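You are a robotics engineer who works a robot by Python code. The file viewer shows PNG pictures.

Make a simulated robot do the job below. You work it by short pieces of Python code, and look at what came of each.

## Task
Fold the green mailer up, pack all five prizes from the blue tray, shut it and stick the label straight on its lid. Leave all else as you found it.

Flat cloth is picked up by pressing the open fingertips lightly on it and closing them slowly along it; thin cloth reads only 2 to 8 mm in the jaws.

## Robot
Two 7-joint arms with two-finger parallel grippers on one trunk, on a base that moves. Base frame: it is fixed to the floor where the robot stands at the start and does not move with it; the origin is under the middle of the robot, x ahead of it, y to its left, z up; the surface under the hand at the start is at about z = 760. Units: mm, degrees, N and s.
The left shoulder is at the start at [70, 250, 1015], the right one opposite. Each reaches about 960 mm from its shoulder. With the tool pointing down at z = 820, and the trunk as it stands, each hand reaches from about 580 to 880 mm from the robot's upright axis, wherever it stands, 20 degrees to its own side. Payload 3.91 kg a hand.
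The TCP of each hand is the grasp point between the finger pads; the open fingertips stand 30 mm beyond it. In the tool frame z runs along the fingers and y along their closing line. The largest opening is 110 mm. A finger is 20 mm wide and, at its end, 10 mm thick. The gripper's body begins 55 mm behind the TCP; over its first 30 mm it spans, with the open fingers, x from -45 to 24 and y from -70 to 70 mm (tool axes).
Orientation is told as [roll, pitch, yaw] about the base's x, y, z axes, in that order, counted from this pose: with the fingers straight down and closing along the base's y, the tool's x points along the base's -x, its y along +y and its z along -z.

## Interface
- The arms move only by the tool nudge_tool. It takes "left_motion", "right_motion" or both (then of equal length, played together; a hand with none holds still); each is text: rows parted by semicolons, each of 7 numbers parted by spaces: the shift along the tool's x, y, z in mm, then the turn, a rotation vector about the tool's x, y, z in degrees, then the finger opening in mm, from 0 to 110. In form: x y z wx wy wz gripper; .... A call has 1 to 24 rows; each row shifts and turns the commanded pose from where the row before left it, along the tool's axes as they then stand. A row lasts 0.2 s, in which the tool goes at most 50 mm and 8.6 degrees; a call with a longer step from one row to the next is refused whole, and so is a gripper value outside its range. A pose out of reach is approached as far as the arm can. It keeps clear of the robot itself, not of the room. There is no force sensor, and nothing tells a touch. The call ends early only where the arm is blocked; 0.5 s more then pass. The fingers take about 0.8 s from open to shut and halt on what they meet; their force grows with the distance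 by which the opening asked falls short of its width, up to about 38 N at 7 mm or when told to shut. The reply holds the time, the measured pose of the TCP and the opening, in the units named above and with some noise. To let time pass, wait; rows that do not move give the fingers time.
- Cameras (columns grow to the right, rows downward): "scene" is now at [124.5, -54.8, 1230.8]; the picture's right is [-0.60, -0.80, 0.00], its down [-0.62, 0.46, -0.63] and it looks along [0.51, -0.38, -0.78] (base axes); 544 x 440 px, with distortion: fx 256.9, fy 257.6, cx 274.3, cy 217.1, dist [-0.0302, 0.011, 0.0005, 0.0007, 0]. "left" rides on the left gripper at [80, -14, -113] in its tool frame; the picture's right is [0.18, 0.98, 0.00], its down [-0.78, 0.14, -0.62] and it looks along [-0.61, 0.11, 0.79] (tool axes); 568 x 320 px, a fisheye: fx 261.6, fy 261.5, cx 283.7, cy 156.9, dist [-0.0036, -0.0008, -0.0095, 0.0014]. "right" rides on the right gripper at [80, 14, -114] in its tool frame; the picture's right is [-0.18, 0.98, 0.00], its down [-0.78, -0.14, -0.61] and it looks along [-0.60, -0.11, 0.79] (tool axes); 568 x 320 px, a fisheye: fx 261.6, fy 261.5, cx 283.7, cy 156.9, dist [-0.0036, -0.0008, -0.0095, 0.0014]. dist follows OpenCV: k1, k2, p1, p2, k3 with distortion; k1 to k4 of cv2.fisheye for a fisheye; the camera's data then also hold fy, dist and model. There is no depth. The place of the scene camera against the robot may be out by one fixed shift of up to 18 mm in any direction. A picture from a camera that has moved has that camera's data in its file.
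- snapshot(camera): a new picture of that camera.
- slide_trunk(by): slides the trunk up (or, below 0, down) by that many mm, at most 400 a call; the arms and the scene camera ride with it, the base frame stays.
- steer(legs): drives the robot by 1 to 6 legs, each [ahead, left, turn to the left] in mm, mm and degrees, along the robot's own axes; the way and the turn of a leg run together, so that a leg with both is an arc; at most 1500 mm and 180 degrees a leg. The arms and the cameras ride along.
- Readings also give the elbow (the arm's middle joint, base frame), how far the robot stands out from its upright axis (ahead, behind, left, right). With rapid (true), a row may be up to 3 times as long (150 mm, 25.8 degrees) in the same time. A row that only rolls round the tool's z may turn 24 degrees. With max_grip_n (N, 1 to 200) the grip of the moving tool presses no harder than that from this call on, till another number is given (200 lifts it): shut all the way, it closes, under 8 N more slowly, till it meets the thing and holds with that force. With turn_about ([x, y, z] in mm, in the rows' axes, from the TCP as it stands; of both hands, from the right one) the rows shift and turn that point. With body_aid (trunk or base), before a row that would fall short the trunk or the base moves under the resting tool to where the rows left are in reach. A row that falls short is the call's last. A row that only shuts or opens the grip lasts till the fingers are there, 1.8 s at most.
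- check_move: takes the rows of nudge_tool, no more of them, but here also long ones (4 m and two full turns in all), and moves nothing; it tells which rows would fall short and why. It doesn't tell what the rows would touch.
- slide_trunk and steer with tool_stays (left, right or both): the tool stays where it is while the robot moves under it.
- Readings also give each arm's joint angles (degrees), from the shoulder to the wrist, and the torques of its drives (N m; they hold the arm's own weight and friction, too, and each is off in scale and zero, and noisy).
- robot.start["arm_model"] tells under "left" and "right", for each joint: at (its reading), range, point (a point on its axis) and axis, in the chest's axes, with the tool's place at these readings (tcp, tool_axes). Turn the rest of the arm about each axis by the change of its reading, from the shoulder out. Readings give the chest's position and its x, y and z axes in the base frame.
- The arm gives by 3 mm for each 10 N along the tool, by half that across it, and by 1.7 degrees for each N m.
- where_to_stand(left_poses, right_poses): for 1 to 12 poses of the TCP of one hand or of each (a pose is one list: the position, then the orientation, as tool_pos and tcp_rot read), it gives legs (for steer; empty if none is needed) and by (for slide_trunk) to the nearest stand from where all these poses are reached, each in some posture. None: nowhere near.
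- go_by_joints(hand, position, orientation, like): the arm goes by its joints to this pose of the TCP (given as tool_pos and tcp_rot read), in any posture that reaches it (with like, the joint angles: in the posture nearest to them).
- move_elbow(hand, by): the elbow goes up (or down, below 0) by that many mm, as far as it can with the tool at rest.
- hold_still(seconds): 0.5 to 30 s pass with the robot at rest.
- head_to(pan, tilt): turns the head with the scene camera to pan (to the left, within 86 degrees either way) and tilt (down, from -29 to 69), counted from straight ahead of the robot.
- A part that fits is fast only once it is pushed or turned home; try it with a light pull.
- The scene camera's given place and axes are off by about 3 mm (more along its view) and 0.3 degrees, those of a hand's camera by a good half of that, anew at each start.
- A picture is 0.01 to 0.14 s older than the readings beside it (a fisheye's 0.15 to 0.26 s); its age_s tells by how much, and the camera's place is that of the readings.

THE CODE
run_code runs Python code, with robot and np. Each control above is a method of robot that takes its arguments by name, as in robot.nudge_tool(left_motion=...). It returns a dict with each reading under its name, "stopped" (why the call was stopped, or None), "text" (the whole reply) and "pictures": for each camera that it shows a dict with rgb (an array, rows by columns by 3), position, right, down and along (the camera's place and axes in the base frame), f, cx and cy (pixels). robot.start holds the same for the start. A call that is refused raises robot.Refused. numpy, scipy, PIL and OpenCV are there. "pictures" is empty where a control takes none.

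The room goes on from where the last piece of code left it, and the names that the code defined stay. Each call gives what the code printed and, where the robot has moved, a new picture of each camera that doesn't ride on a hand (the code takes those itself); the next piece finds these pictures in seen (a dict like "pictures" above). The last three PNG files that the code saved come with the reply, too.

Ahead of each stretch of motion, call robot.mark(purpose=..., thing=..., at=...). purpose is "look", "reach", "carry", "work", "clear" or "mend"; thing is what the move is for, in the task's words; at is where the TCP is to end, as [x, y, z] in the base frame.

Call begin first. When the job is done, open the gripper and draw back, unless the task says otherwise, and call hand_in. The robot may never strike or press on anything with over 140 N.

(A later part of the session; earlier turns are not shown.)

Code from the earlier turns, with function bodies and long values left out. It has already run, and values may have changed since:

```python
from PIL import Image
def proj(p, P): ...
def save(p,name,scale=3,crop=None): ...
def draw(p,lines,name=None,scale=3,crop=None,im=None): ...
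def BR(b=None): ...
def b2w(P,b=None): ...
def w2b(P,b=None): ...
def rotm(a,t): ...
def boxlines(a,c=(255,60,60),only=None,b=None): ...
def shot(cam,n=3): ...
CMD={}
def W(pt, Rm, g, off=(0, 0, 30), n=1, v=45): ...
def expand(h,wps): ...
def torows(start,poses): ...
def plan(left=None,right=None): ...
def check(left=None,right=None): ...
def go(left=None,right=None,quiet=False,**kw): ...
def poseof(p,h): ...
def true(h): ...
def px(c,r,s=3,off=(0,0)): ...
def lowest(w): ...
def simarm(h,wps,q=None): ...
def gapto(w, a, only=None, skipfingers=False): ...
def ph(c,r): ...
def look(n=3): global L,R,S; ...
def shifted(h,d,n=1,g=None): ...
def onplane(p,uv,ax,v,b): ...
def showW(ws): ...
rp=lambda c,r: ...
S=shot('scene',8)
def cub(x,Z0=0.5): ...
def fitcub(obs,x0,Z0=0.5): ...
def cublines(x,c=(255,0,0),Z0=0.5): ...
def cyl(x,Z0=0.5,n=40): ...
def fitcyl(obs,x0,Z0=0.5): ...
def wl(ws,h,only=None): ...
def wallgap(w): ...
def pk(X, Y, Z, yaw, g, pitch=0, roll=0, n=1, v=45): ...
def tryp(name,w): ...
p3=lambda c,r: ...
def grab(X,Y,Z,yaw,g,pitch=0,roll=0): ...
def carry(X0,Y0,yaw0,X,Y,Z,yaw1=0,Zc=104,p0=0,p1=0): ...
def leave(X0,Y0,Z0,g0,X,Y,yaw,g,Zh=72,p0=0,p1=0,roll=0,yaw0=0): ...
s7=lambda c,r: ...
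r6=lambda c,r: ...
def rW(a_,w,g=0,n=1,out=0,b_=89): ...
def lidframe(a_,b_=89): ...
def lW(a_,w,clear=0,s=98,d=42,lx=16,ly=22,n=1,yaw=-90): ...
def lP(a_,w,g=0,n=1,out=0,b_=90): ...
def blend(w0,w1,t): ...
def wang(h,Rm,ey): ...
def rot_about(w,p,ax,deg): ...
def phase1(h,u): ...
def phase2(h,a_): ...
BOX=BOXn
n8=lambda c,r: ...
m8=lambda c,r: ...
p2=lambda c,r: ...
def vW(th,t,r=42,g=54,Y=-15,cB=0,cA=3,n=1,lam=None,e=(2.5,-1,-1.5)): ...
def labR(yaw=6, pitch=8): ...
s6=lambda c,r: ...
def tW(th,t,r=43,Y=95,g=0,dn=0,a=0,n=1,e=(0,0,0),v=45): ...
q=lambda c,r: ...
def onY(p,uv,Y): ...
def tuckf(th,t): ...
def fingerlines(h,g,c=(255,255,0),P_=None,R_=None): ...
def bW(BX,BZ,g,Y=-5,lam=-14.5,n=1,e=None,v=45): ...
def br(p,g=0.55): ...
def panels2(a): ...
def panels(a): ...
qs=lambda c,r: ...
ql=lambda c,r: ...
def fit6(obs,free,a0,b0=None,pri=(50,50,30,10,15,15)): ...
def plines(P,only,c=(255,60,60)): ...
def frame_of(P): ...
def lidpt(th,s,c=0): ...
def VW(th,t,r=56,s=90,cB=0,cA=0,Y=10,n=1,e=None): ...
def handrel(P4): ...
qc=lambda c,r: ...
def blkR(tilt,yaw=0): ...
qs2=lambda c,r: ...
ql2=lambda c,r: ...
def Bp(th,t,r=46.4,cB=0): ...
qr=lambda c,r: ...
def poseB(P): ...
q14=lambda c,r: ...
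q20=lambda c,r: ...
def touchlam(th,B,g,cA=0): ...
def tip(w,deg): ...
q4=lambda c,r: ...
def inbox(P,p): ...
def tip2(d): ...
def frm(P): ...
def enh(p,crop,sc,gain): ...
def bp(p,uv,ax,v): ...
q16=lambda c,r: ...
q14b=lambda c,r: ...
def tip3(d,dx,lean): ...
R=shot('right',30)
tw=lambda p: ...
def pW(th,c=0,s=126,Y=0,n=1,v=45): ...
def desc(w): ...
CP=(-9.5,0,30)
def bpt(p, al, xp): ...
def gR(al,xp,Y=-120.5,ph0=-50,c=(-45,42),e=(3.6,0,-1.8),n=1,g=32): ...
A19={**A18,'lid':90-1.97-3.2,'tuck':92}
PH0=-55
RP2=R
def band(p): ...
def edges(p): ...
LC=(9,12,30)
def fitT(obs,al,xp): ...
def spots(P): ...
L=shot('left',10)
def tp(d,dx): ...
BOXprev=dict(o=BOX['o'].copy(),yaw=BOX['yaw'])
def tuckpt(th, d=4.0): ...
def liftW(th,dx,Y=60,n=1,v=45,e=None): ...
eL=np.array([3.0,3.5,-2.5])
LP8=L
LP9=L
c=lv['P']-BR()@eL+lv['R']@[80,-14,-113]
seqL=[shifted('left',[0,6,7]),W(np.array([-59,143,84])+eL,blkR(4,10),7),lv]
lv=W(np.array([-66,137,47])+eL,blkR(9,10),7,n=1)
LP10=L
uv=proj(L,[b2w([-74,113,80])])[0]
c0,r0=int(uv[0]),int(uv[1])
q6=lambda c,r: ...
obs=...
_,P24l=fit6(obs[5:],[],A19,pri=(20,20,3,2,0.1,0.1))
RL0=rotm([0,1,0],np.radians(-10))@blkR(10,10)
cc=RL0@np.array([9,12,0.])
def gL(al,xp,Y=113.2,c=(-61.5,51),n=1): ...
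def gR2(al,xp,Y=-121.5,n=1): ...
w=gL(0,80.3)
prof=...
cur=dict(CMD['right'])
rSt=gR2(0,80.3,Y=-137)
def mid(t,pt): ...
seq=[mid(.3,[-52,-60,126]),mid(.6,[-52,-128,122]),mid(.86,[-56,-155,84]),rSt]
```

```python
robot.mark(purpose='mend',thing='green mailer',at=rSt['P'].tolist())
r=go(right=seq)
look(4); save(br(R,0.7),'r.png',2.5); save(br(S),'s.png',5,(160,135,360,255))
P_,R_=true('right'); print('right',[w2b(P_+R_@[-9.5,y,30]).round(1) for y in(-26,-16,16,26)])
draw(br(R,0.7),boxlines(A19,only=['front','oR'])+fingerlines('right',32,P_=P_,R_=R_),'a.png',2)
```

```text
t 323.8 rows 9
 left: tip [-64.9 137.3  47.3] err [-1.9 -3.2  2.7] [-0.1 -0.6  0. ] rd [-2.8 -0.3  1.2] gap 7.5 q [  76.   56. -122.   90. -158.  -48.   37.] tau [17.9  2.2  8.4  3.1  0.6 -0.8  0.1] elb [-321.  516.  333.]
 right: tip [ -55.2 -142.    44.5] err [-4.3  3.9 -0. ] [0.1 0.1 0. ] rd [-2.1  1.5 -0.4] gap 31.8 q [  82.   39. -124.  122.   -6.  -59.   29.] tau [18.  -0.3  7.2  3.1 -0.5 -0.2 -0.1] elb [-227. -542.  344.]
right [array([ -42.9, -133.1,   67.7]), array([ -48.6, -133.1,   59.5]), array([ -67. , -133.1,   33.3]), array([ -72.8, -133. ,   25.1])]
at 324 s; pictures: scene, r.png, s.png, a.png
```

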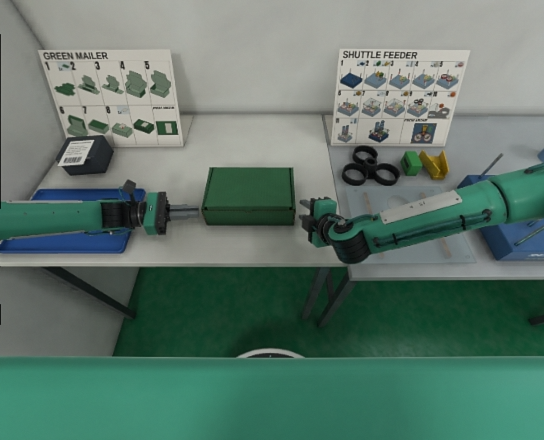

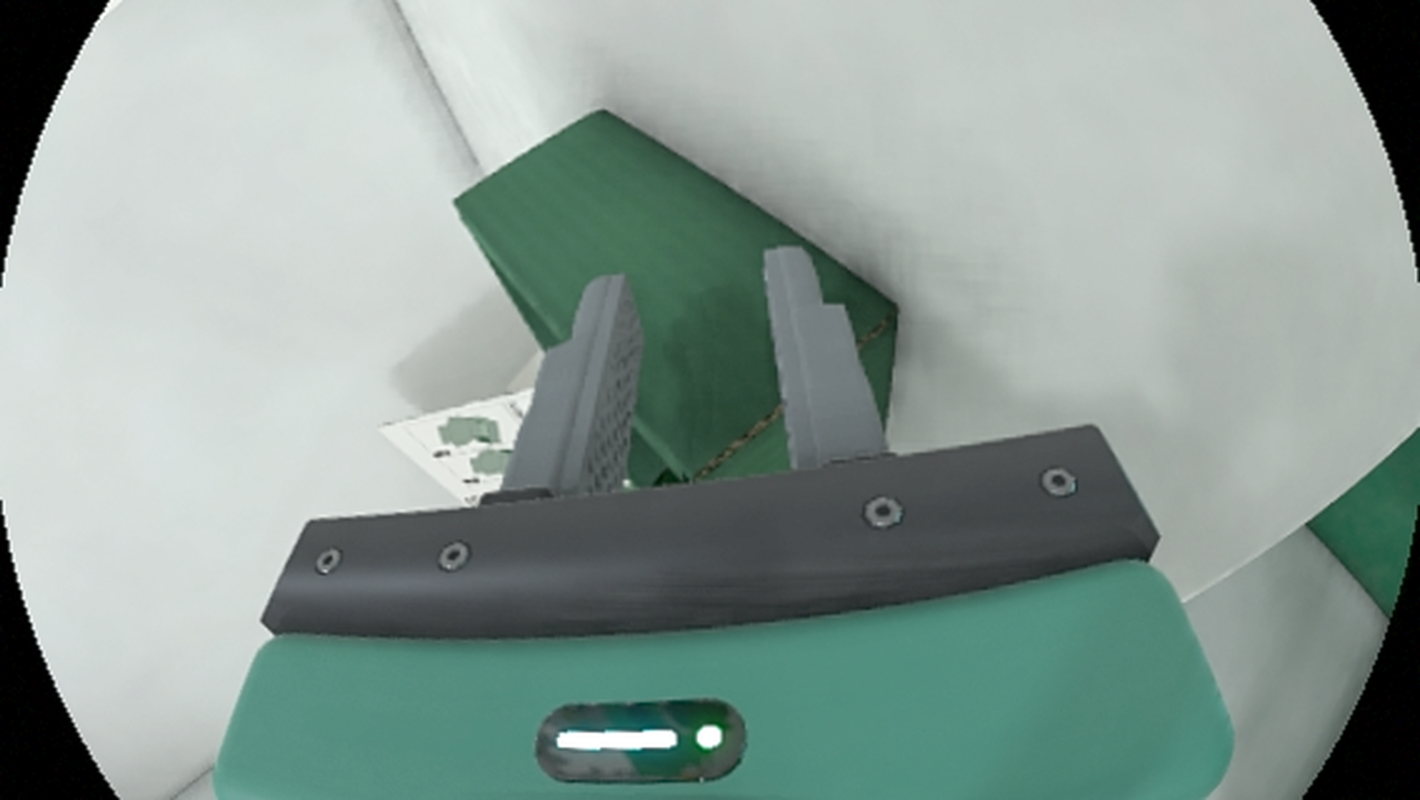

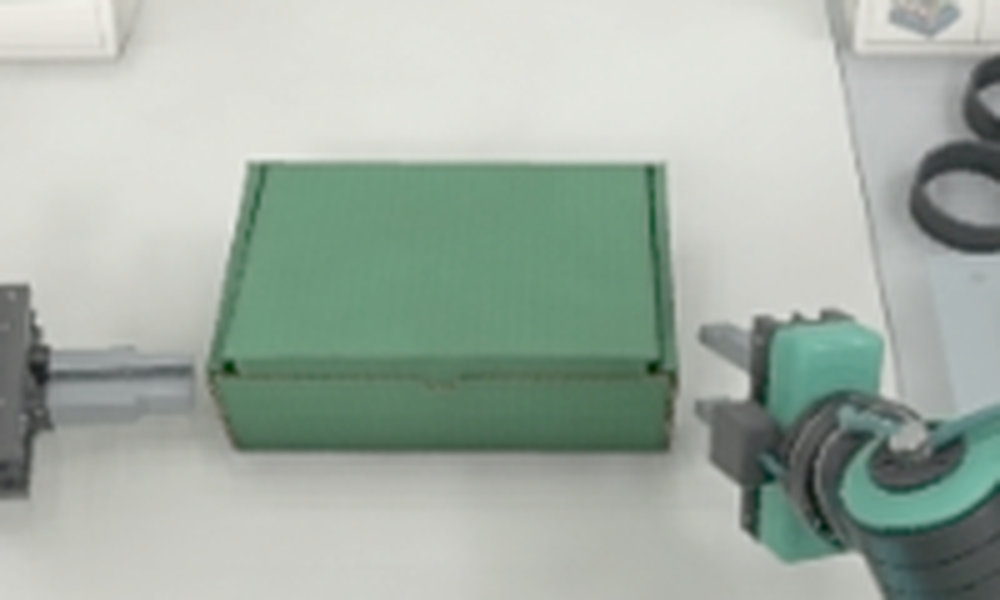

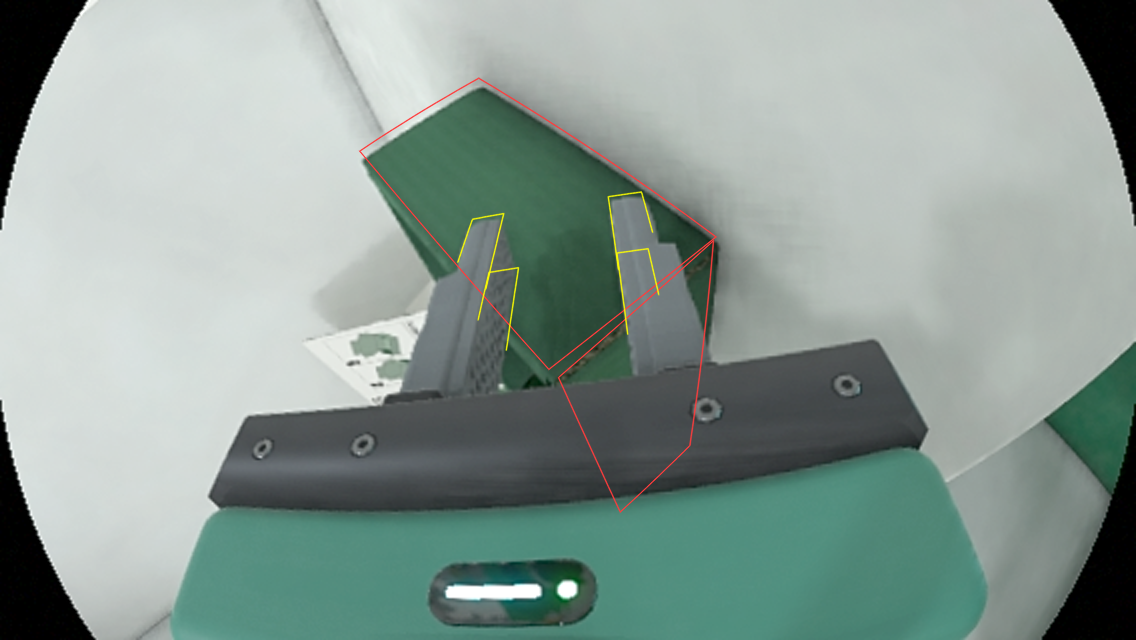

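```python
RP11=R
def relR(R,obs):
    _,P=fit6(obs,[],A19,pri=(30,30,30,0.7,0.2,0.2)); P_,R_=poseof(R,'right'); return [inbox(P,P_+R_@[-9.5,y,30]) for y in(-26,0,26)]
print('before',relR(RP2,[(RP2,'oR',1,ph(604,111)),(RP2,'oR',0,ph(924,327)),(RP2,'oR',2,ph(446,210)),(RP2,'oR',(0,3),ph(790,452)),(RP2,'oR',(0,1),ph(720,184)),(RP2,'oR',(2,3),ph(672,478))]) if False else '')
bk=dict(o=BOX['o'].copy(),yaw=BOX['yaw'])
BOX.update(o=BOXprev['o'].copy(),yaw=BOXprev['yaw'])
print('before',relR(RP2,[(RP2,'oR',1,ph(604,111)),(RP2,'oR',0,ph(924,327)),(RP2,'oR',2,ph(446,210)),(RP2,'oR',(0,3),ph(775,462)),(RP2,'oR',(0,1),ph(720,184)),(RP2,'oR',(2,3),ph(672,478))]))
BOX.update(o=bk['o'],yaw=bk['yaw'])
print('now',relR(R,[(R,'oR',1,ph(604,109)),(R,'oR',0,ph(897,307)),(R,'oR',2,ph(453,202)),(R,'oR',(0,3),ph(740,443)),(R,'oR',(0,1),ph(720,181)),(R,'oR',3,ph(692,479))]))
P_,R_=poseof(LP10,'left'); print('left now',inbox(P24l,P_+R_@LC),'cmd',w2b(CMD['left']['P']+CMD['left']['R']@LC).round(1))
q5=lambda c,r: px(c,r,5,(160,135))
obs=[(S,'base',3,q5(236,451)),(S,'base',0,q5(669,450)),(S,'oL',3,q5(207,377)),(S,'oR',3,q5(679,375)),(S,'oR',2,q5(665,163)),(S,'oL',2,q5(248,163))]
_,P25=fit6(obs,[],A19,pri=(20,20,0.3,2,0.1,0.1))
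```

```text
before 
{'dx': -4.9, 'dy': -1.7, 'dz': 1.1, 'yaw': 0.7, 'pitch': -0.2, 'roll': -0.1} res [-0.1 -0.1  0.8  1.5  0.4 -0.8 -1.3  0.1 -0.1]
before [array([ -27. , -129.2,   62. ]), array([ -42. , -129.1,   40.7]), array([ -57. , -128.9,   19.5])]
{'dx': -4.3, 'dy': 3.4, 'dz': 1.0, 'yaw': 0.5, 'pitch': -0.0, 'roll': -0.1} res [-0.8 -0.2  1.2  1.3  0.3 -0.6 -0.9  0.8  0.1 -0.5]
now [array([ -39.7, -136.2,   66.5]), array([ -54.7, -136. ,   45.3]), array([ -69.7, -135.8,   24. ])]
left now [-75.1 134.6  56.9] cmd [-74.6 137.   53.4]
{'dx': -1.3, 'dy': -0.1, 'dz': -0.0, 'yaw': 0.7, 'pitch': 0.0, 'roll': -0.0} res [ 0.2  0.2 -0.2  0.3 -0.1  0.1  0.1  0.3 -0.1 -0.6  0.1 -0.5]
at 324 s; pictures: none, as the robot has not moved
```

```python
def gL(al,xp,Y=114.8,c=(-58.5,49.7),n=1):
    dz=np.interp(al,[0,25,55,90],[0,3.4,5,5.3])
    return W(bpt([c[0],Y,c[1]],al,xp)+[0.6,0,-3.4+dz],rotm([0,1,0],np.radians(al))@RL0,7,off=LC,n=n)
def gR2(al,xp,Y=-116.2,n=1):
    dz=np.interp(al,[0,10,25,55,90],[0,2,2.5,3.5,3.5]); dx=np.interp(al,[0,25,55,85],[1.3,0.8,-1.2,-3])
    return gR(al,xp,Y=Y,ph0=PH0,c=(-57.7,47.3),e=(dx,0,1.0+dz),n=n)
lw=[gL(0,80.3,Y=126),gL(0,80.3,n=2),gL(0,80.3)]+[gL(a,x) for a,x in prof]
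rw=[gR2(0,80.3,Y=-125),gR2(0,80.3,n=2),gR2(0,80.3)]+[gR2(a,x) for a,x in prof]
print(len(expand('left',lw)),len(expand('right',rw)),lowest(lw[1]))
# keep the two hands in step: the left's first leg takes two rows
n_l=len(expand('left',lw[:1])); rw[0]['n']=n_l; print(n_l,len(expand('left',lw)),len(expand('right',rw)))
assert len(expand('left',lw))==len(expand('right',rw))
robot.mark(purpose='mend',thing='prizes in the green mailer',at=rw[-1]['P'].tolist())
r=go(left=lw,right=rw)
look(30); LP12=L; RP12=R; SP12=S
save(br(S),'s.png',4,(110,90,400,290)); save(br(R,0.7),'r.png',2); save(br(L,0.5),'l.png',2.5)
```

```text
21 20 6.773468184010084
2 21 21
t 328.7 rows 21
 left: tip [ 32.5 126.9 132.8] err [-2.3  8.6  4. ] [-0.2 -1.   0.4] rd [-2.8 10.6  2.3] gap 7.2 q [  96.   35. -144.   68. -151.  -74.  125.] tau [ 21.4 -13.8  10.8   4.7   1.   -0.6  -0. ] elb [-216.  411.  423.]
 right: tip [  31.7 -129.   140.8] err [-0.8 -3.4 -0.1] [-1.1  0.3  0.2] rd [-1.3 -5.2 -0.6] gap 31.7 q [  93.   18. -111.   58.  137.  -87.  -52.] tau [ 26.6 -11.4  13.3   1.9   4.3   2.2  -0.1] elb [-159. -411.  413.]
at 329 s; pictures: scene, s.png, r.png, l.png
```

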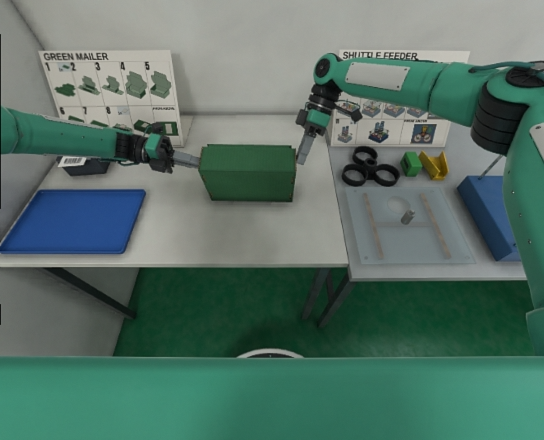

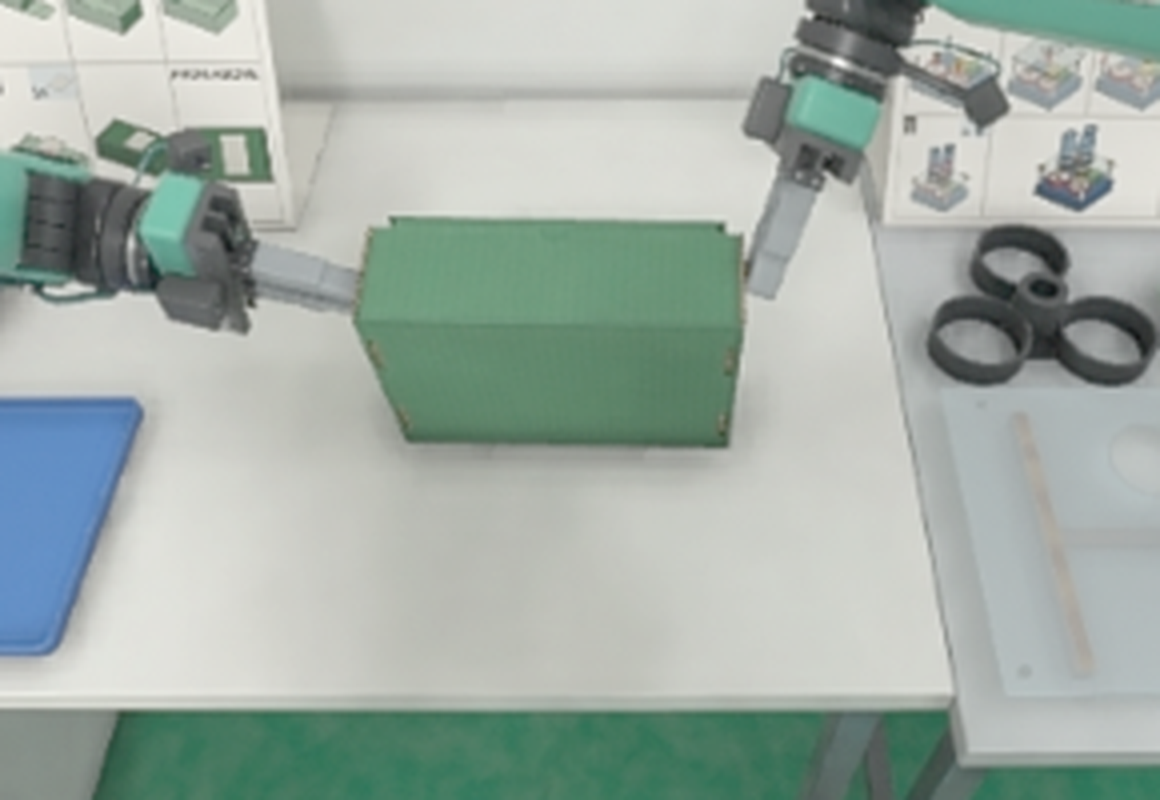

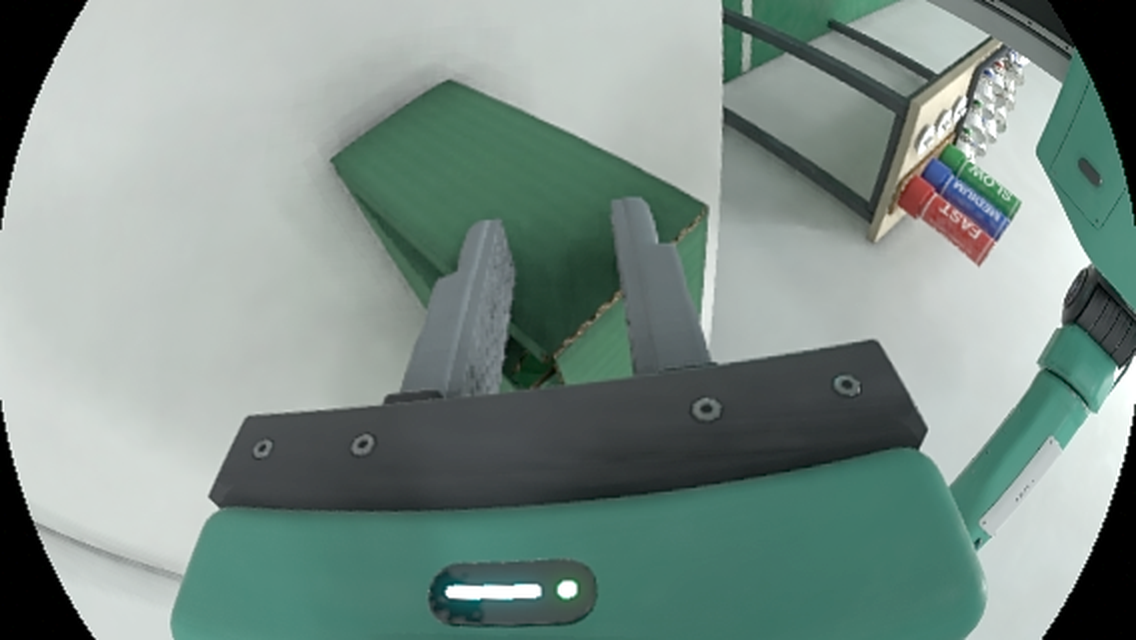

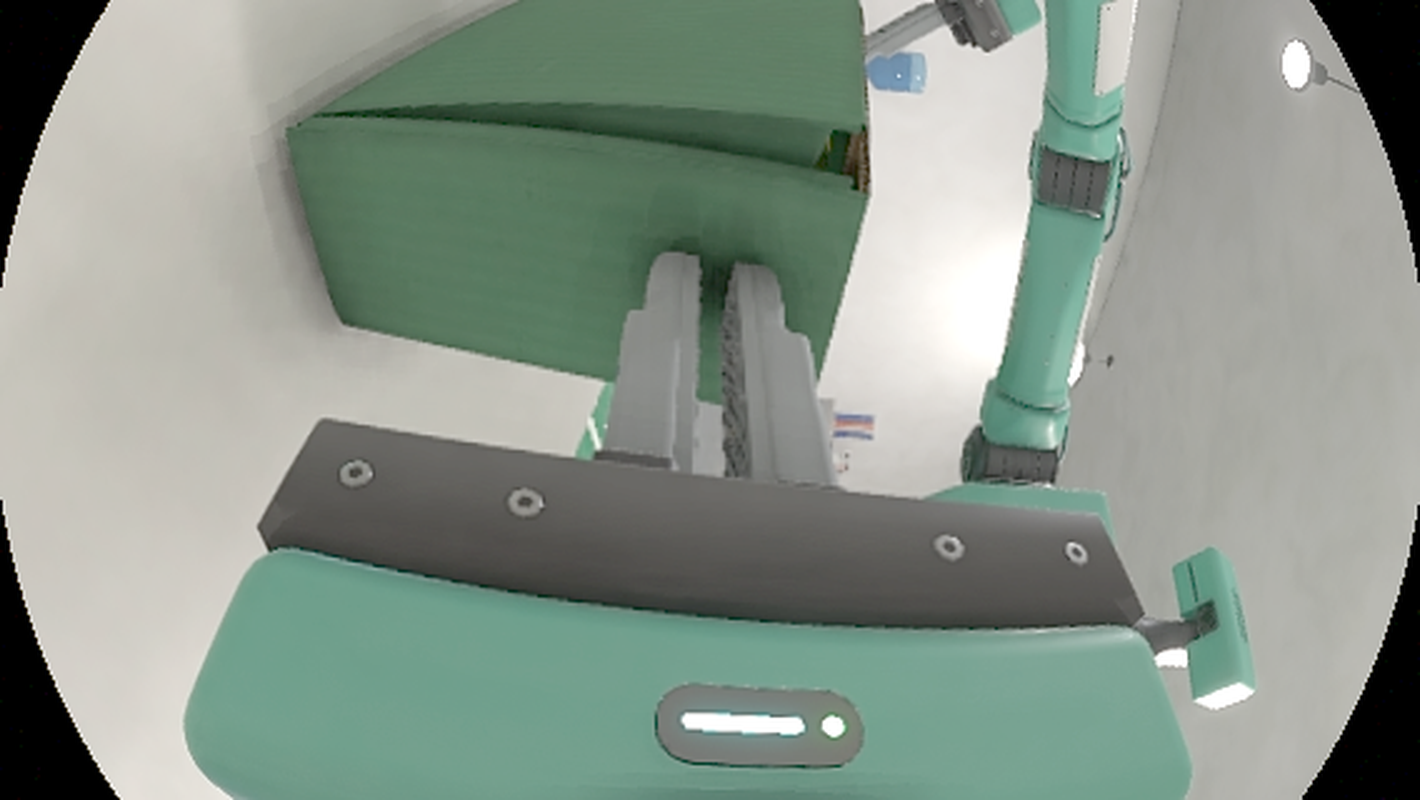

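```python
c0,r0=335,62
Image.fromarray(np.hstack([enh(LP10,(296,34,332,78),18,2.5),enh(L,(c0-18,r0-22,c0+18,r0+22),18,4)])).save('a.png')
p2=lambda c,r: px(c,r,2,(0,0))
obs=[(S,'base',3,q4(355,319)),(S,'base',0,q4(745,326)),(S,'oL',3,q4(370,228)),(S,'oR',3,q4(742,237)),(S,'base',2,q4(408,441)),(S,'base',1,q4(728,446)),
 (R,'oR',1,p2(450,79)),(R,'oR',0,p2(708,208)),(R,'oR',2,p2(331,160)),(R,'oR',3,p2(553,362)),
 (L,'oL',1,ph(342,324)),(L,'oL',2,ph(287,130)),(L,'oL',3,ph(867,195)),(L,'oL',(0,1),ph(600,380)),(L,'oL',(0,3),ph(822,375))]
P26=fitT(obs,82,0); spots(P26)
Pr=fitT([o for o in obs if o[0] is R],82,0); spots(Pr)
Pl=fitT([o for o in obs if o[0] is L],82,0); spots(Pl); print('cam',inbox(Pl,L['position']))
```

```text
pivot xyz, yaw pitch roll [10.4  2.3  0.2 -1.6 80.7 -1.1] res [-1.3 -1.1 -0.9 -1.6 -1.5 -1.3 -0.4 -2.5 -0.9 -0.6 -0.6 -0.7 -0.9 -0.6  1.6  1.3 -0.5 -1.3 -1.  -2.1 -0.1 -0.9 -1.3  0.8  0.6  1.6 -1.5  0.4]
right [array([ -39.8, -122.5,   64.9]), array([ -56.7, -122.6,   45.1]), array([ -73.7, -122.6,   25.4])]
left [-59.8 120.9  48.2]
pivot xyz, yaw pitch roll [ 6.1  2.6 -1.3 -1.4 80.6 -3. ] res [-1.1 -0.6  0.8  0.8  0.7  0.6 -0.5 -0.8]
right [array([ -40.5, -125.2,   65. ]), array([ -57.5, -124.5,   45.3]), array([ -74.4, -123.9,   25.6])]
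left [-60.5 118.6  57.2]
pivot xyz, yaw pitch roll [ 5.5  3.   1.9 -8.2 81.2 -5.7] res [-0.1 -0.1  0.1  0.1  0.  -0.   0.  -0. ]
right [array([ -36. , -122.7,   72.4]), array([ -52.7, -123.8,   52.5]), array([ -69.4, -124.8,   32.6])]
left [-60.1 119.5  47.2]
cam [-69.3 255.  132.3]
at 329 s; pictures: a.png
```

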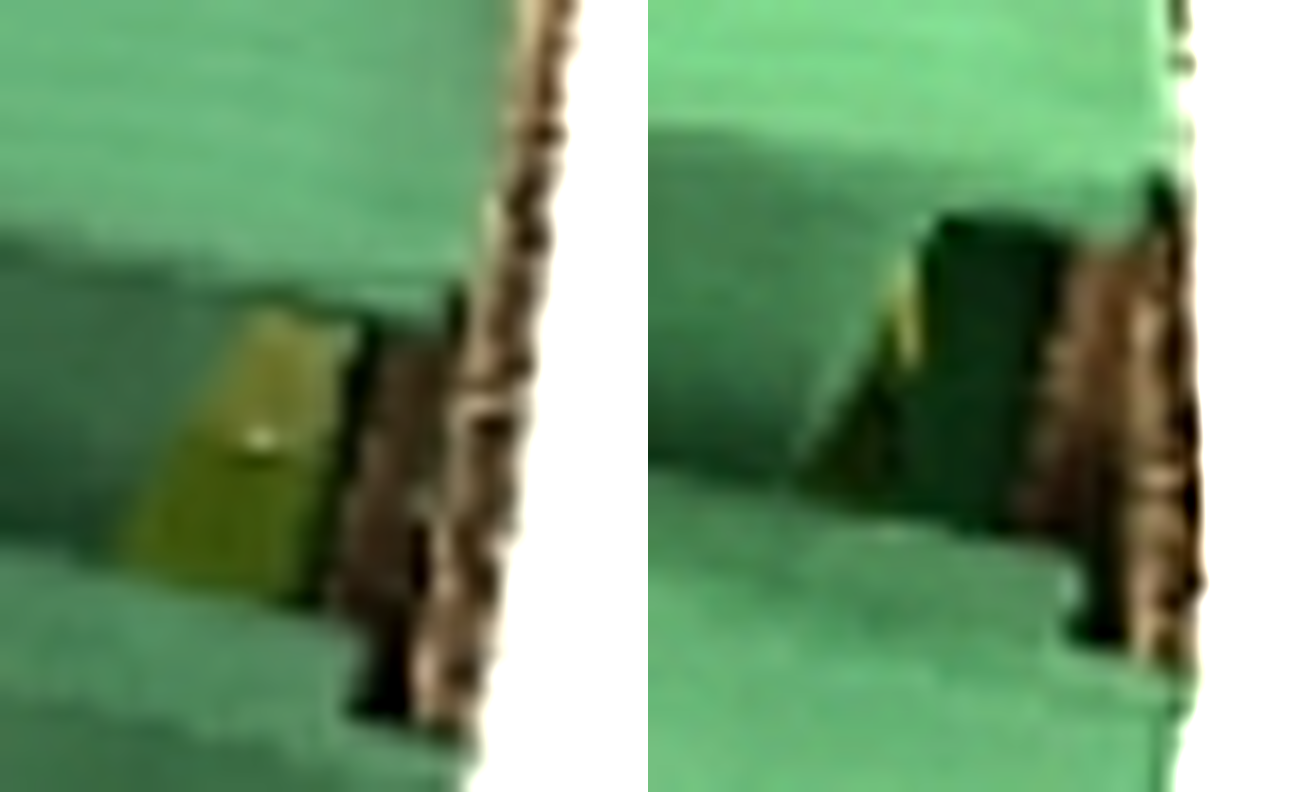

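```python
L=shot('left',60); LP12=L
def ov(p,P,crop,gain):
    o,M=frm(P); tw=lambda q: np.asarray(q,float)@M.T+o
    zb=17.5; xt=-75.9
    ln=[(tw([[xt,90,zb],[xt,-90,zb]]),(255,0,0)),
        (tw([[-77.6,107,83],[-76.2,106,33],[xt,101,22],[xt,90,zb]]),(255,128,0)),
        (tw([[-78,115,0],[-78,-115,0]]),(0,128,255)),
        (tw([[-72.2,113,83],[-68.5,113,72]]),(255,255,255)),
        (tw([[-76,116,75],[-40,116,75]]),(255,255,255)),(tw([[-79,112,83.5],[-40,112,80.6]]),(255,255,255))]
    for x0,c in((-76,(255,255,0)),(-70,(255,0,255))):
        ln.append((tw([[x0,-35,0],[x0,-35,13],[x0,-90,13]]),c))
    q=dict(p); q['rgb']=np.clip(np.asarray(p['rgb']).astype(float)*gain,0,255)
    return draw(q,ln,None,18,crop)
a1=ov(LP10,P24l,(296,34,332,78),2.5); a2=ov(L,Pl,(317,40,353,84),4)
Image.fromarray(np.hstack([a1,a2])).save('a.png')
Image.fromarray(np.hstack([enh(L,(322,48,346,72),28,7),enh(L,(322,48,346,72),28,14)])).save('b.png')
a=np.asarray(L['rgb']).astype(float)
for r_ in range(53,69,2): print(r_,[tuple(int(round(v)) for v in a[r_,c]) for c in range(326,339,1)])
```

```text
53 [(18, 33, 21), (19, 35, 22), (20, 36, 22), (20, 36, 23), (23, 38, 24), (22, 36, 23), (10, 22, 11), (1, 12, 2), (0, 9, 1), (2, 10, 3), (2, 10, 3), (1, 9, 2), (1, 8, 1)]
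55 [(18, 33, 20), (19, 35, 22), (20, 35, 22), (22, 36, 22), (29, 41, 24), (34, 42, 27), (3, 11, 0), (2, 10, 2), (3, 10, 3), (3, 10, 4), (3, 10, 4), (2, 8, 3), (2, 6, 1)]
57 [(18, 32, 20), (19, 34, 21), (21, 36, 23), (20, 33, 18), (22, 30, 13), (30, 34, 18), (7, 12, 0), (3, 10, 1), (3, 11, 4), (3, 11, 4), (3, 10, 4), (3, 9, 3), (2, 6, 1)]
59 [(17, 31, 19), (20, 34, 22), (20, 33, 21), (15, 25, 12), (8, 15, 1), (28, 32, 18), (9, 14, 2), (3, 11, 2), (3, 11, 4), (3, 11, 4), (3, 11, 4), (3, 9, 3), (3, 6, 0)]
61 [(19, 31, 20), (20, 32, 21), (12, 21, 11), (2, 9, 0), (5, 11, 2), (6, 12, 3), (4, 12, 3), (3, 12, 4), (4, 12, 5), (4, 12, 5), (3, 11, 4), (3, 9, 2), (9, 11, 5)]
63 [(16, 26, 16), (9, 17, 7), (2, 8, 0), (4, 8, 1), (1, 6, 0), (4, 11, 4), (4, 12, 5), (3, 11, 4), (3, 11, 4), (3, 11, 4), (3, 9, 3), (2, 7, 1), (9, 10, 5)]
65 [(6, 13, 4), (3, 9, 0), (4, 8, 1), (4, 9, 2), (1, 6, 0), (4, 11, 4), (4, 12, 5), (3, 11, 4), (3, 11, 4), (3, 10, 4), (3, 9, 3), (3, 6, 1), (10, 10, 5)]
67 [(7, 15, 5), (6, 13, 4), (4, 11, 2), (3, 10, 1), (4, 11, 3), (3, 11, 3), (2, 11, 3), (3, 11, 4), (3, 11, 4), (3, 10, 4), (3, 8, 2), (9, 10, 5), (12, 10, 6)]
at 329 s; pictures: a.png, b.png
```

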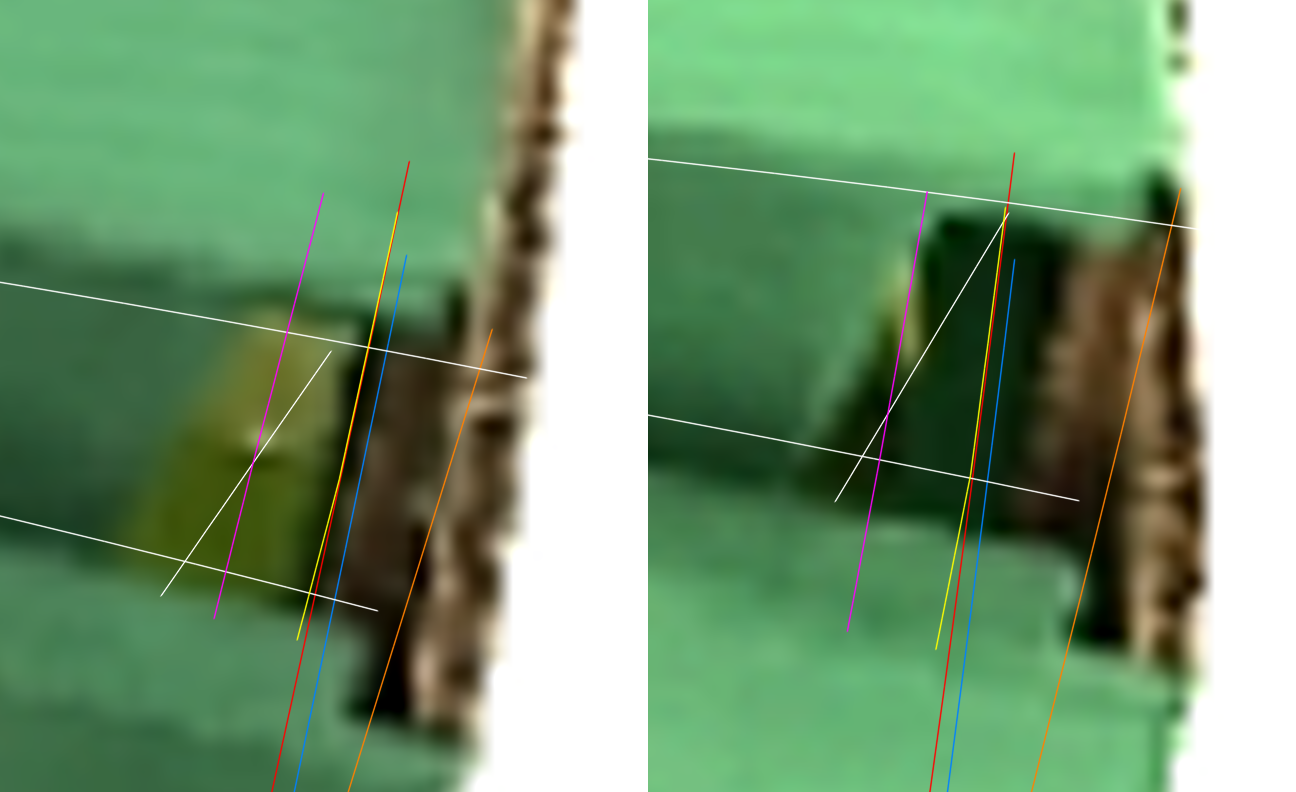

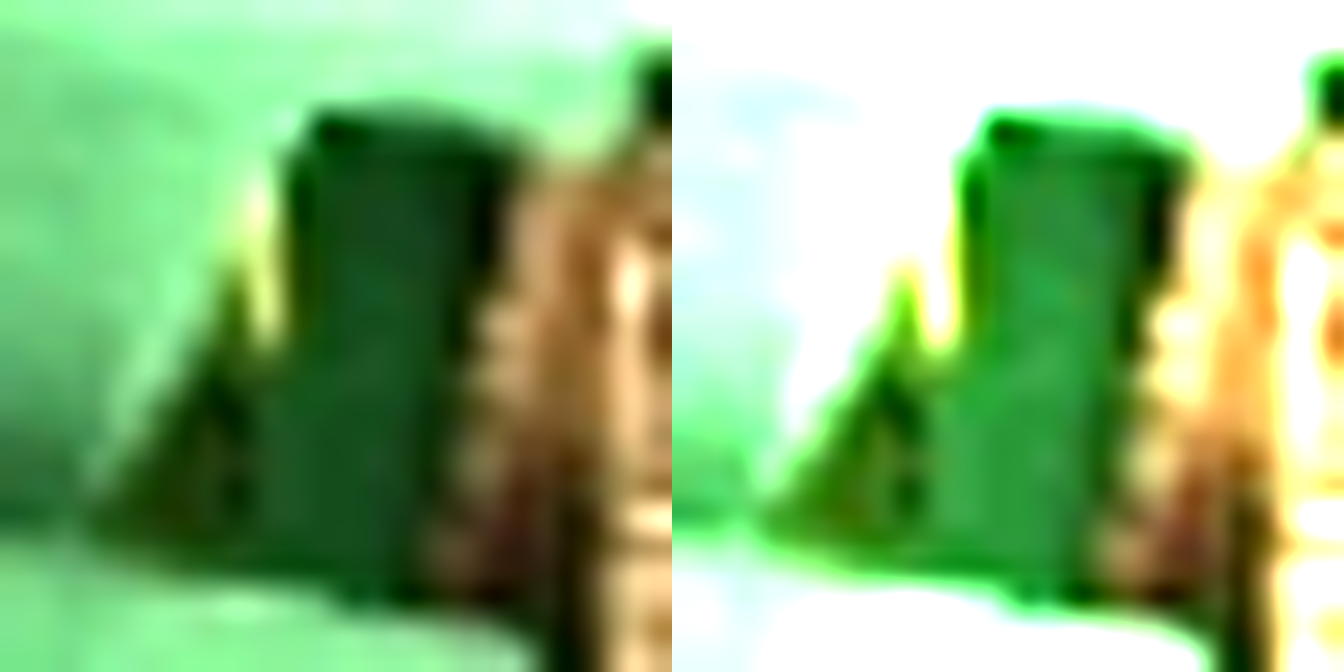

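```python
lO=dict(CMD['left']); rO=dict(CMD['right']); piv=b2w([8.0,0,-1.8]); ax=BR()[:,1]
def tp(d,dx):
    l=tip(lO,d); r_=tip(rO,d); s_=BR()@[dx,0,0]
    l['P']=l['P']+s_; r_['P']=r_['P']+s_; return l,r_
ws=[tp(4.5,0),tp(8.5,0)]
E,n=plan([w[0] for w in ws],[w[1] for w in ws]); t_=robot.check_move(**{h+'_motion':torows(CMD[h],E[h]) for h in E})['text']; print(n,t_)
robot.mark(purpose='mend',thing='prizes in the green mailer',at=ws[-1][1]['P'].tolist())
r=go(left=[w[0] for w in ws],right=[w[1] for w in ws])
look(40); LP13=L; RP13=R; SP13=S
save(br(S),'s.png',4,(110,90,400,290)); save(br(L,0.5),'l.png',2.5)
Image.fromarray(np.hstack([enh(LP12,(322,48,346,72),28,7),enh(L,(322,48,346,72),28,7)])).save('b.png')
```

```text
2 every row is in reach
t 329.5 rows 2
 left: tip [ 52.6 126.  127.2] err [-1.3  7.7  3.8] [-0.2 -0.8  0.6] rd [-2.5 10.6  1.8] gap 7.2 q [  92.   32. -142.   60. -151.  -79.  135.] tau [ 22.9 -14.2  10.2   4.1   1.   -0.5   0. ] elb [-205.  399.  397.]
 right: tip [  52.3 -129.6  138. ] err [-1.2 -4.   2.4] [-0.9 -0.1  0.4] rd [-1.5 -6.   0.2] gap 31.8 q [  88.   10. -110.   39.  140. -100.  -56.] tau [ 28.8 -12.   11.    2.4   4.6   1.9   0. ] elb [-150. -354.  381.]
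at 330 s; pictures: scene, s.png, l.png, b.png
```

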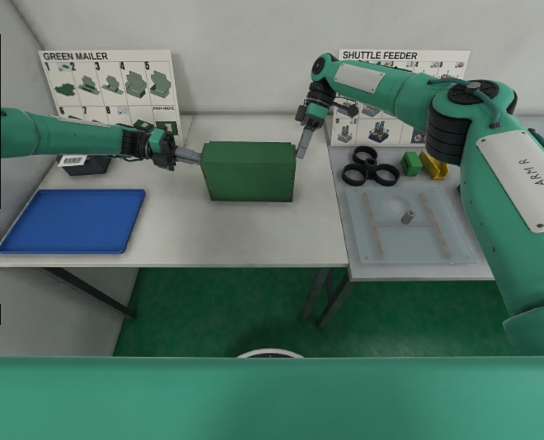

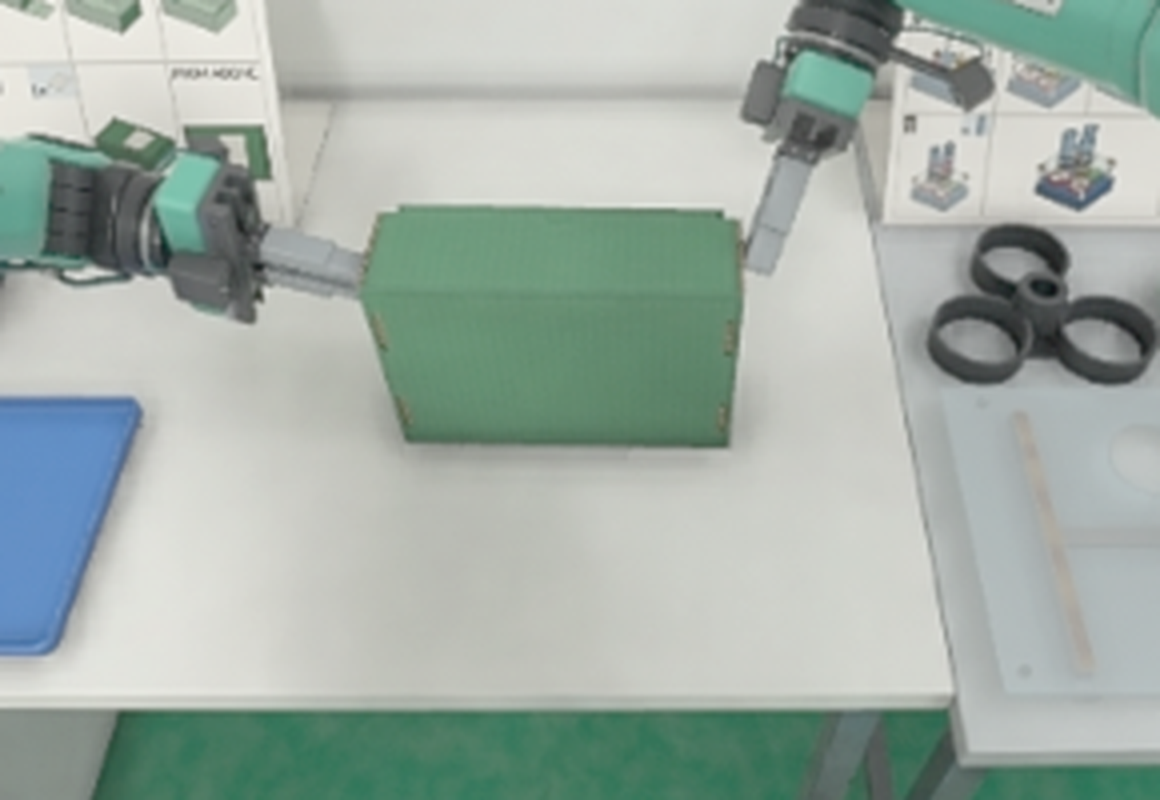

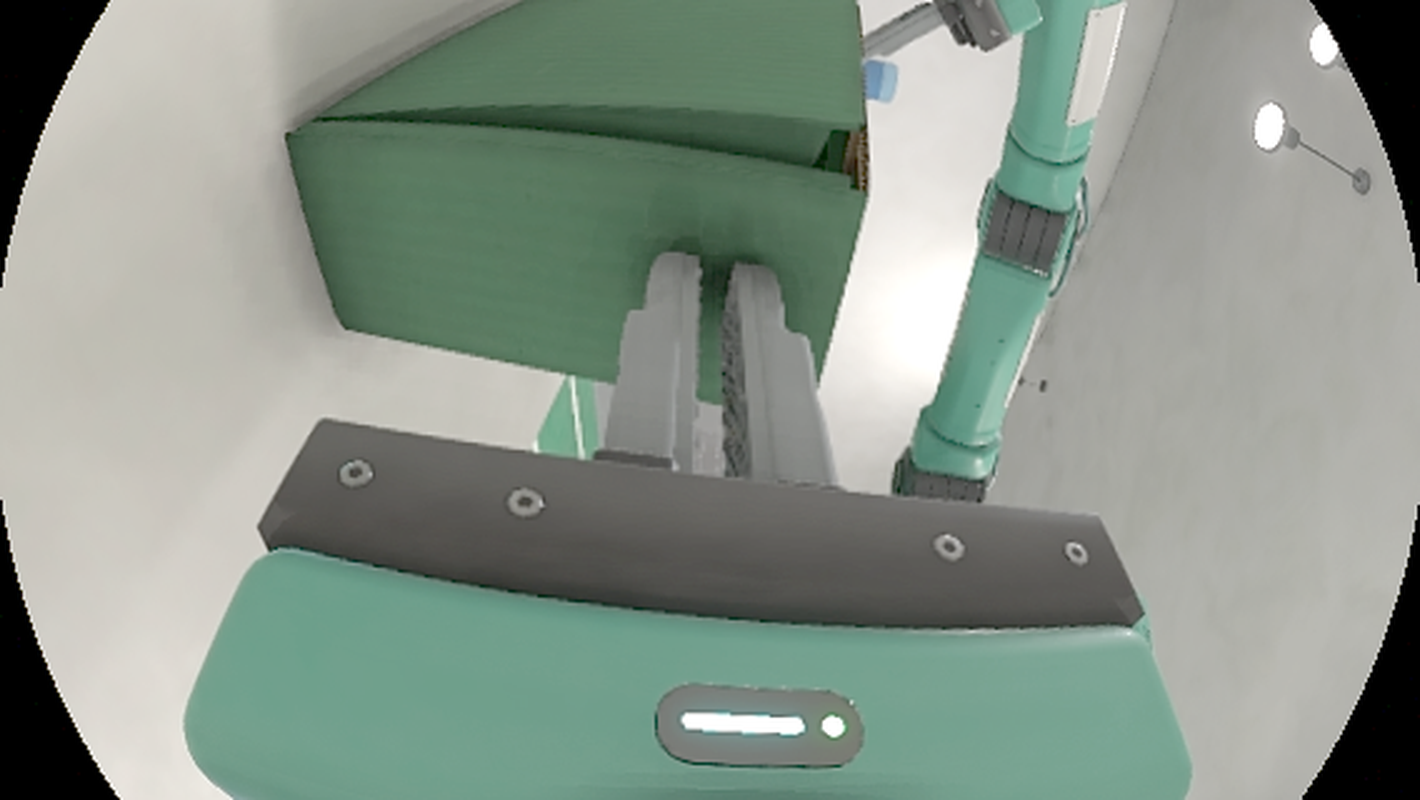

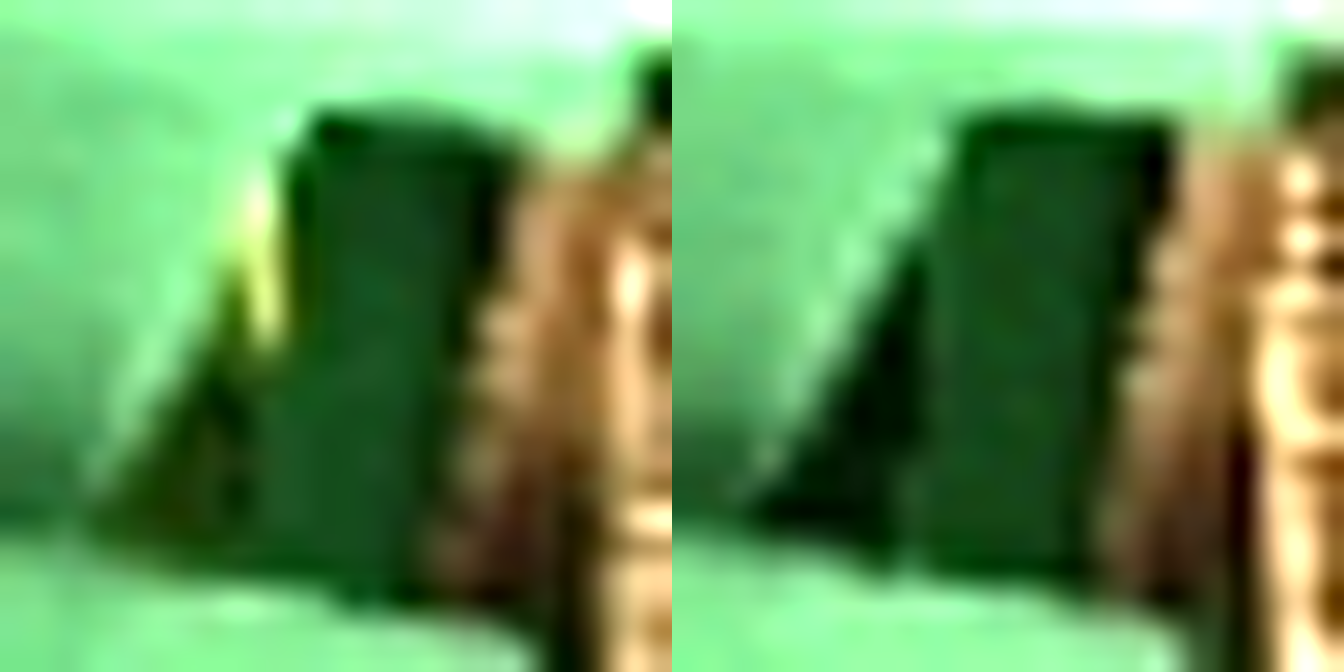

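```python
for p in(LP12,LP13):
    a=np.asarray(p['rgb']).astype(float); print(a[62:66,328:331].reshape(-1,3).mean(0).round(1),a[56:60,330:332].reshape(-1,3).mean(0).round(1))
obs=[(S,'base',3,q4(360,291)),(S,'base',0,q4(743,296)),(S,'oL',3,q4(377,213)),(S,'oR',3,q4(740,220)),(S,'base',2,q4(406,441)),(S,'base',1,q4(729,446)),
 (L,'oL',1,ph(343,329)),(L,'oL',2,ph(286,135)),(L,'oL',3,ph(867,195)),(L,'oL',(0,1),ph(600,383)),(L,'oL',(0,3),ph(822,378))]
P27=fitT(obs,88,8); spots(P27)
lO=dict(CMD['left']); rO=dict(CMD['right']); piv=b2w([8.0,0,-1.8])
def tp(d,dx):
    l=tip(lO,d); r_=tip(rO,d); f=np.clip((-d-30)/55,0,1); s_=np.array([dx,0,0])
    l['P']=l['P']+BR()@(s_+[0,0,-1.5*f]); r_['P']=r_['P']+BR()@(s_+[3*f,0,-1.5*f]); return l,r_
pr5=[(-3,0),(-8.5,0),(-15.5,0),(-23,0),(-30.5,0),(-38,0),(-45.5,0),(-53,0),(-60,0),(-66.5,2),(-72,8),(-77,19),(-81.3,35),(-84.7,53),(-87.2,66),(-89,72)]
ws=[tp(*p) for p in pr5]
showW([ws[-1][0],ws[-1][1]]); print(lowest(ws[-1][0]),lowest(ws[-1][1]))
print(w2b(ws[-1][0]['P']+ws[-1][0]['R']@LC).round(1),w2b(ws[-1][1]['P']+ws[-1][1]['R']@CP).round(1))
w=gL(0,80.3); print('start L',w2b(w['P']+w['R']@LC).round(1)); w=gR2(0,80.3); print('start R',w2b(w['P']+w['R']@CP).round(1))
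E,n=plan([w[0] for w in ws],[w[1] for w in ws]); t_=robot.check_move(**{h+'_motion':torows(CMD[h],E[h]) for h in E})['text']; print(n,t_)
```

```text
[2.9 7.8 0.9] [24.  30.1 14.4]
[1.  4.8 1. ] [ 3.5 11.4  4.2]
pivot xyz, yaw pitch roll [  6.2   2.1  -0.5 108.3  90.1 110.1] res [-0.9 -1.3 -0.5 -0.  -0.1 -0.8  0.2 -0.2 -0.4 -0.2 -0.8  1.  -0.1 -0.5  0.2  0.6 -0.2  0.7 -1.3  0.4]
right [array([ -43.6, -120.9,   70.4]), array([ -60.2, -121.4,   50.3]), array([ -76.7, -121.9,   30.3])]
left [-59.9 121.7  48.7]
 tip [-44.4 118.4  44.4] z [ 0.18 -0.97 -0.16] x [-0.05 -0.17  0.98] g 7.0 n 1
 tip [ -53.8 -125.1   44.6] z [ 0.71  0.34 -0.61] x [ 0.26 -0.94 -0.22] g 32.0 n 1
15.155068081654006 22.619689354244652
[-56.6 114.8  52.3] [ -56.2 -116.2   46.7]
start L [-57.9 114.8  46.3]
start R [ -56.4 -116.2   48.3]
16 every row is in reach
at 330 s; pictures: scene
```

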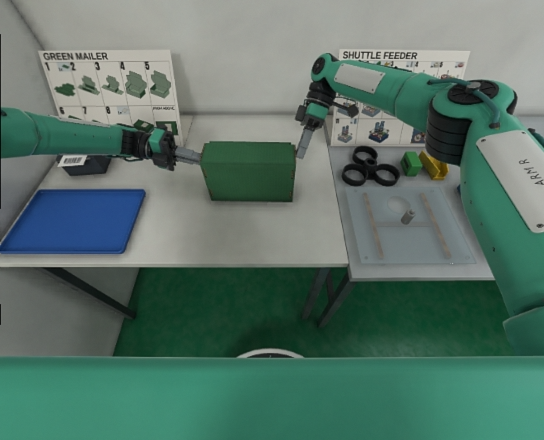

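```python
def tp(d,dx):
    l=tip(lO,d); r_=tip(rO,d); f=np.clip((-d-25)/60,0,1); s_=np.array([dx,0,0])
    l['P']=l['P']+BR()@(s_+[-1*f,0,-8.0*f]); r_['P']=r_['P']+BR()@(s_+[3*f,0,-1.5*f]); return l,r_
ws=[tp(*p) for p in pr5]; print(lowest(ws[-1][0]))
robot.mark(purpose='mend',thing='green mailer',at=ws[-1][1]['P'].tolist())
r=go(left=[w[0] for w in ws],right=[w[1] for w in ws])
look(30); LP14=L; RP14=R; SP14=S
save(br(S),'s.png',4,(110,90,400,290)); save(br(L,0.5),'l.png',2.5); save(br(R,0.7),'r.png',2)
```

```text
8.655068081654006
t 333.3 rows 16
 left: tip [-46.1 125.3  41.7] err [-0.7  6.9  3.5] [-0.6 -0.6  0. ] rd [-3.4  9.5  1.1] gap 7.2 q [  76.   52. -123.   87. -154.  -48.   31.] tau [16.1 -9.2 10.2  9.  -0.1 -0.4 -0.2] elb [-304.  501.  328.]
 right: tip [ -58.8 -130.6   45. ] err [-5.3 -4.7  0.6] [-0.8  0.2 -1.4] rd [-3.8 -7.2  0. ] gap 31.8 q [  83.   36. -122.  122.    4.  -59.   27.] tau [ 17.6 -11.2  13.    7.9  -2.6   3.8  -0.1] elb [-215. -528.  351.]
at 333 s; pictures: scene, s.png, l.png, r.png
```

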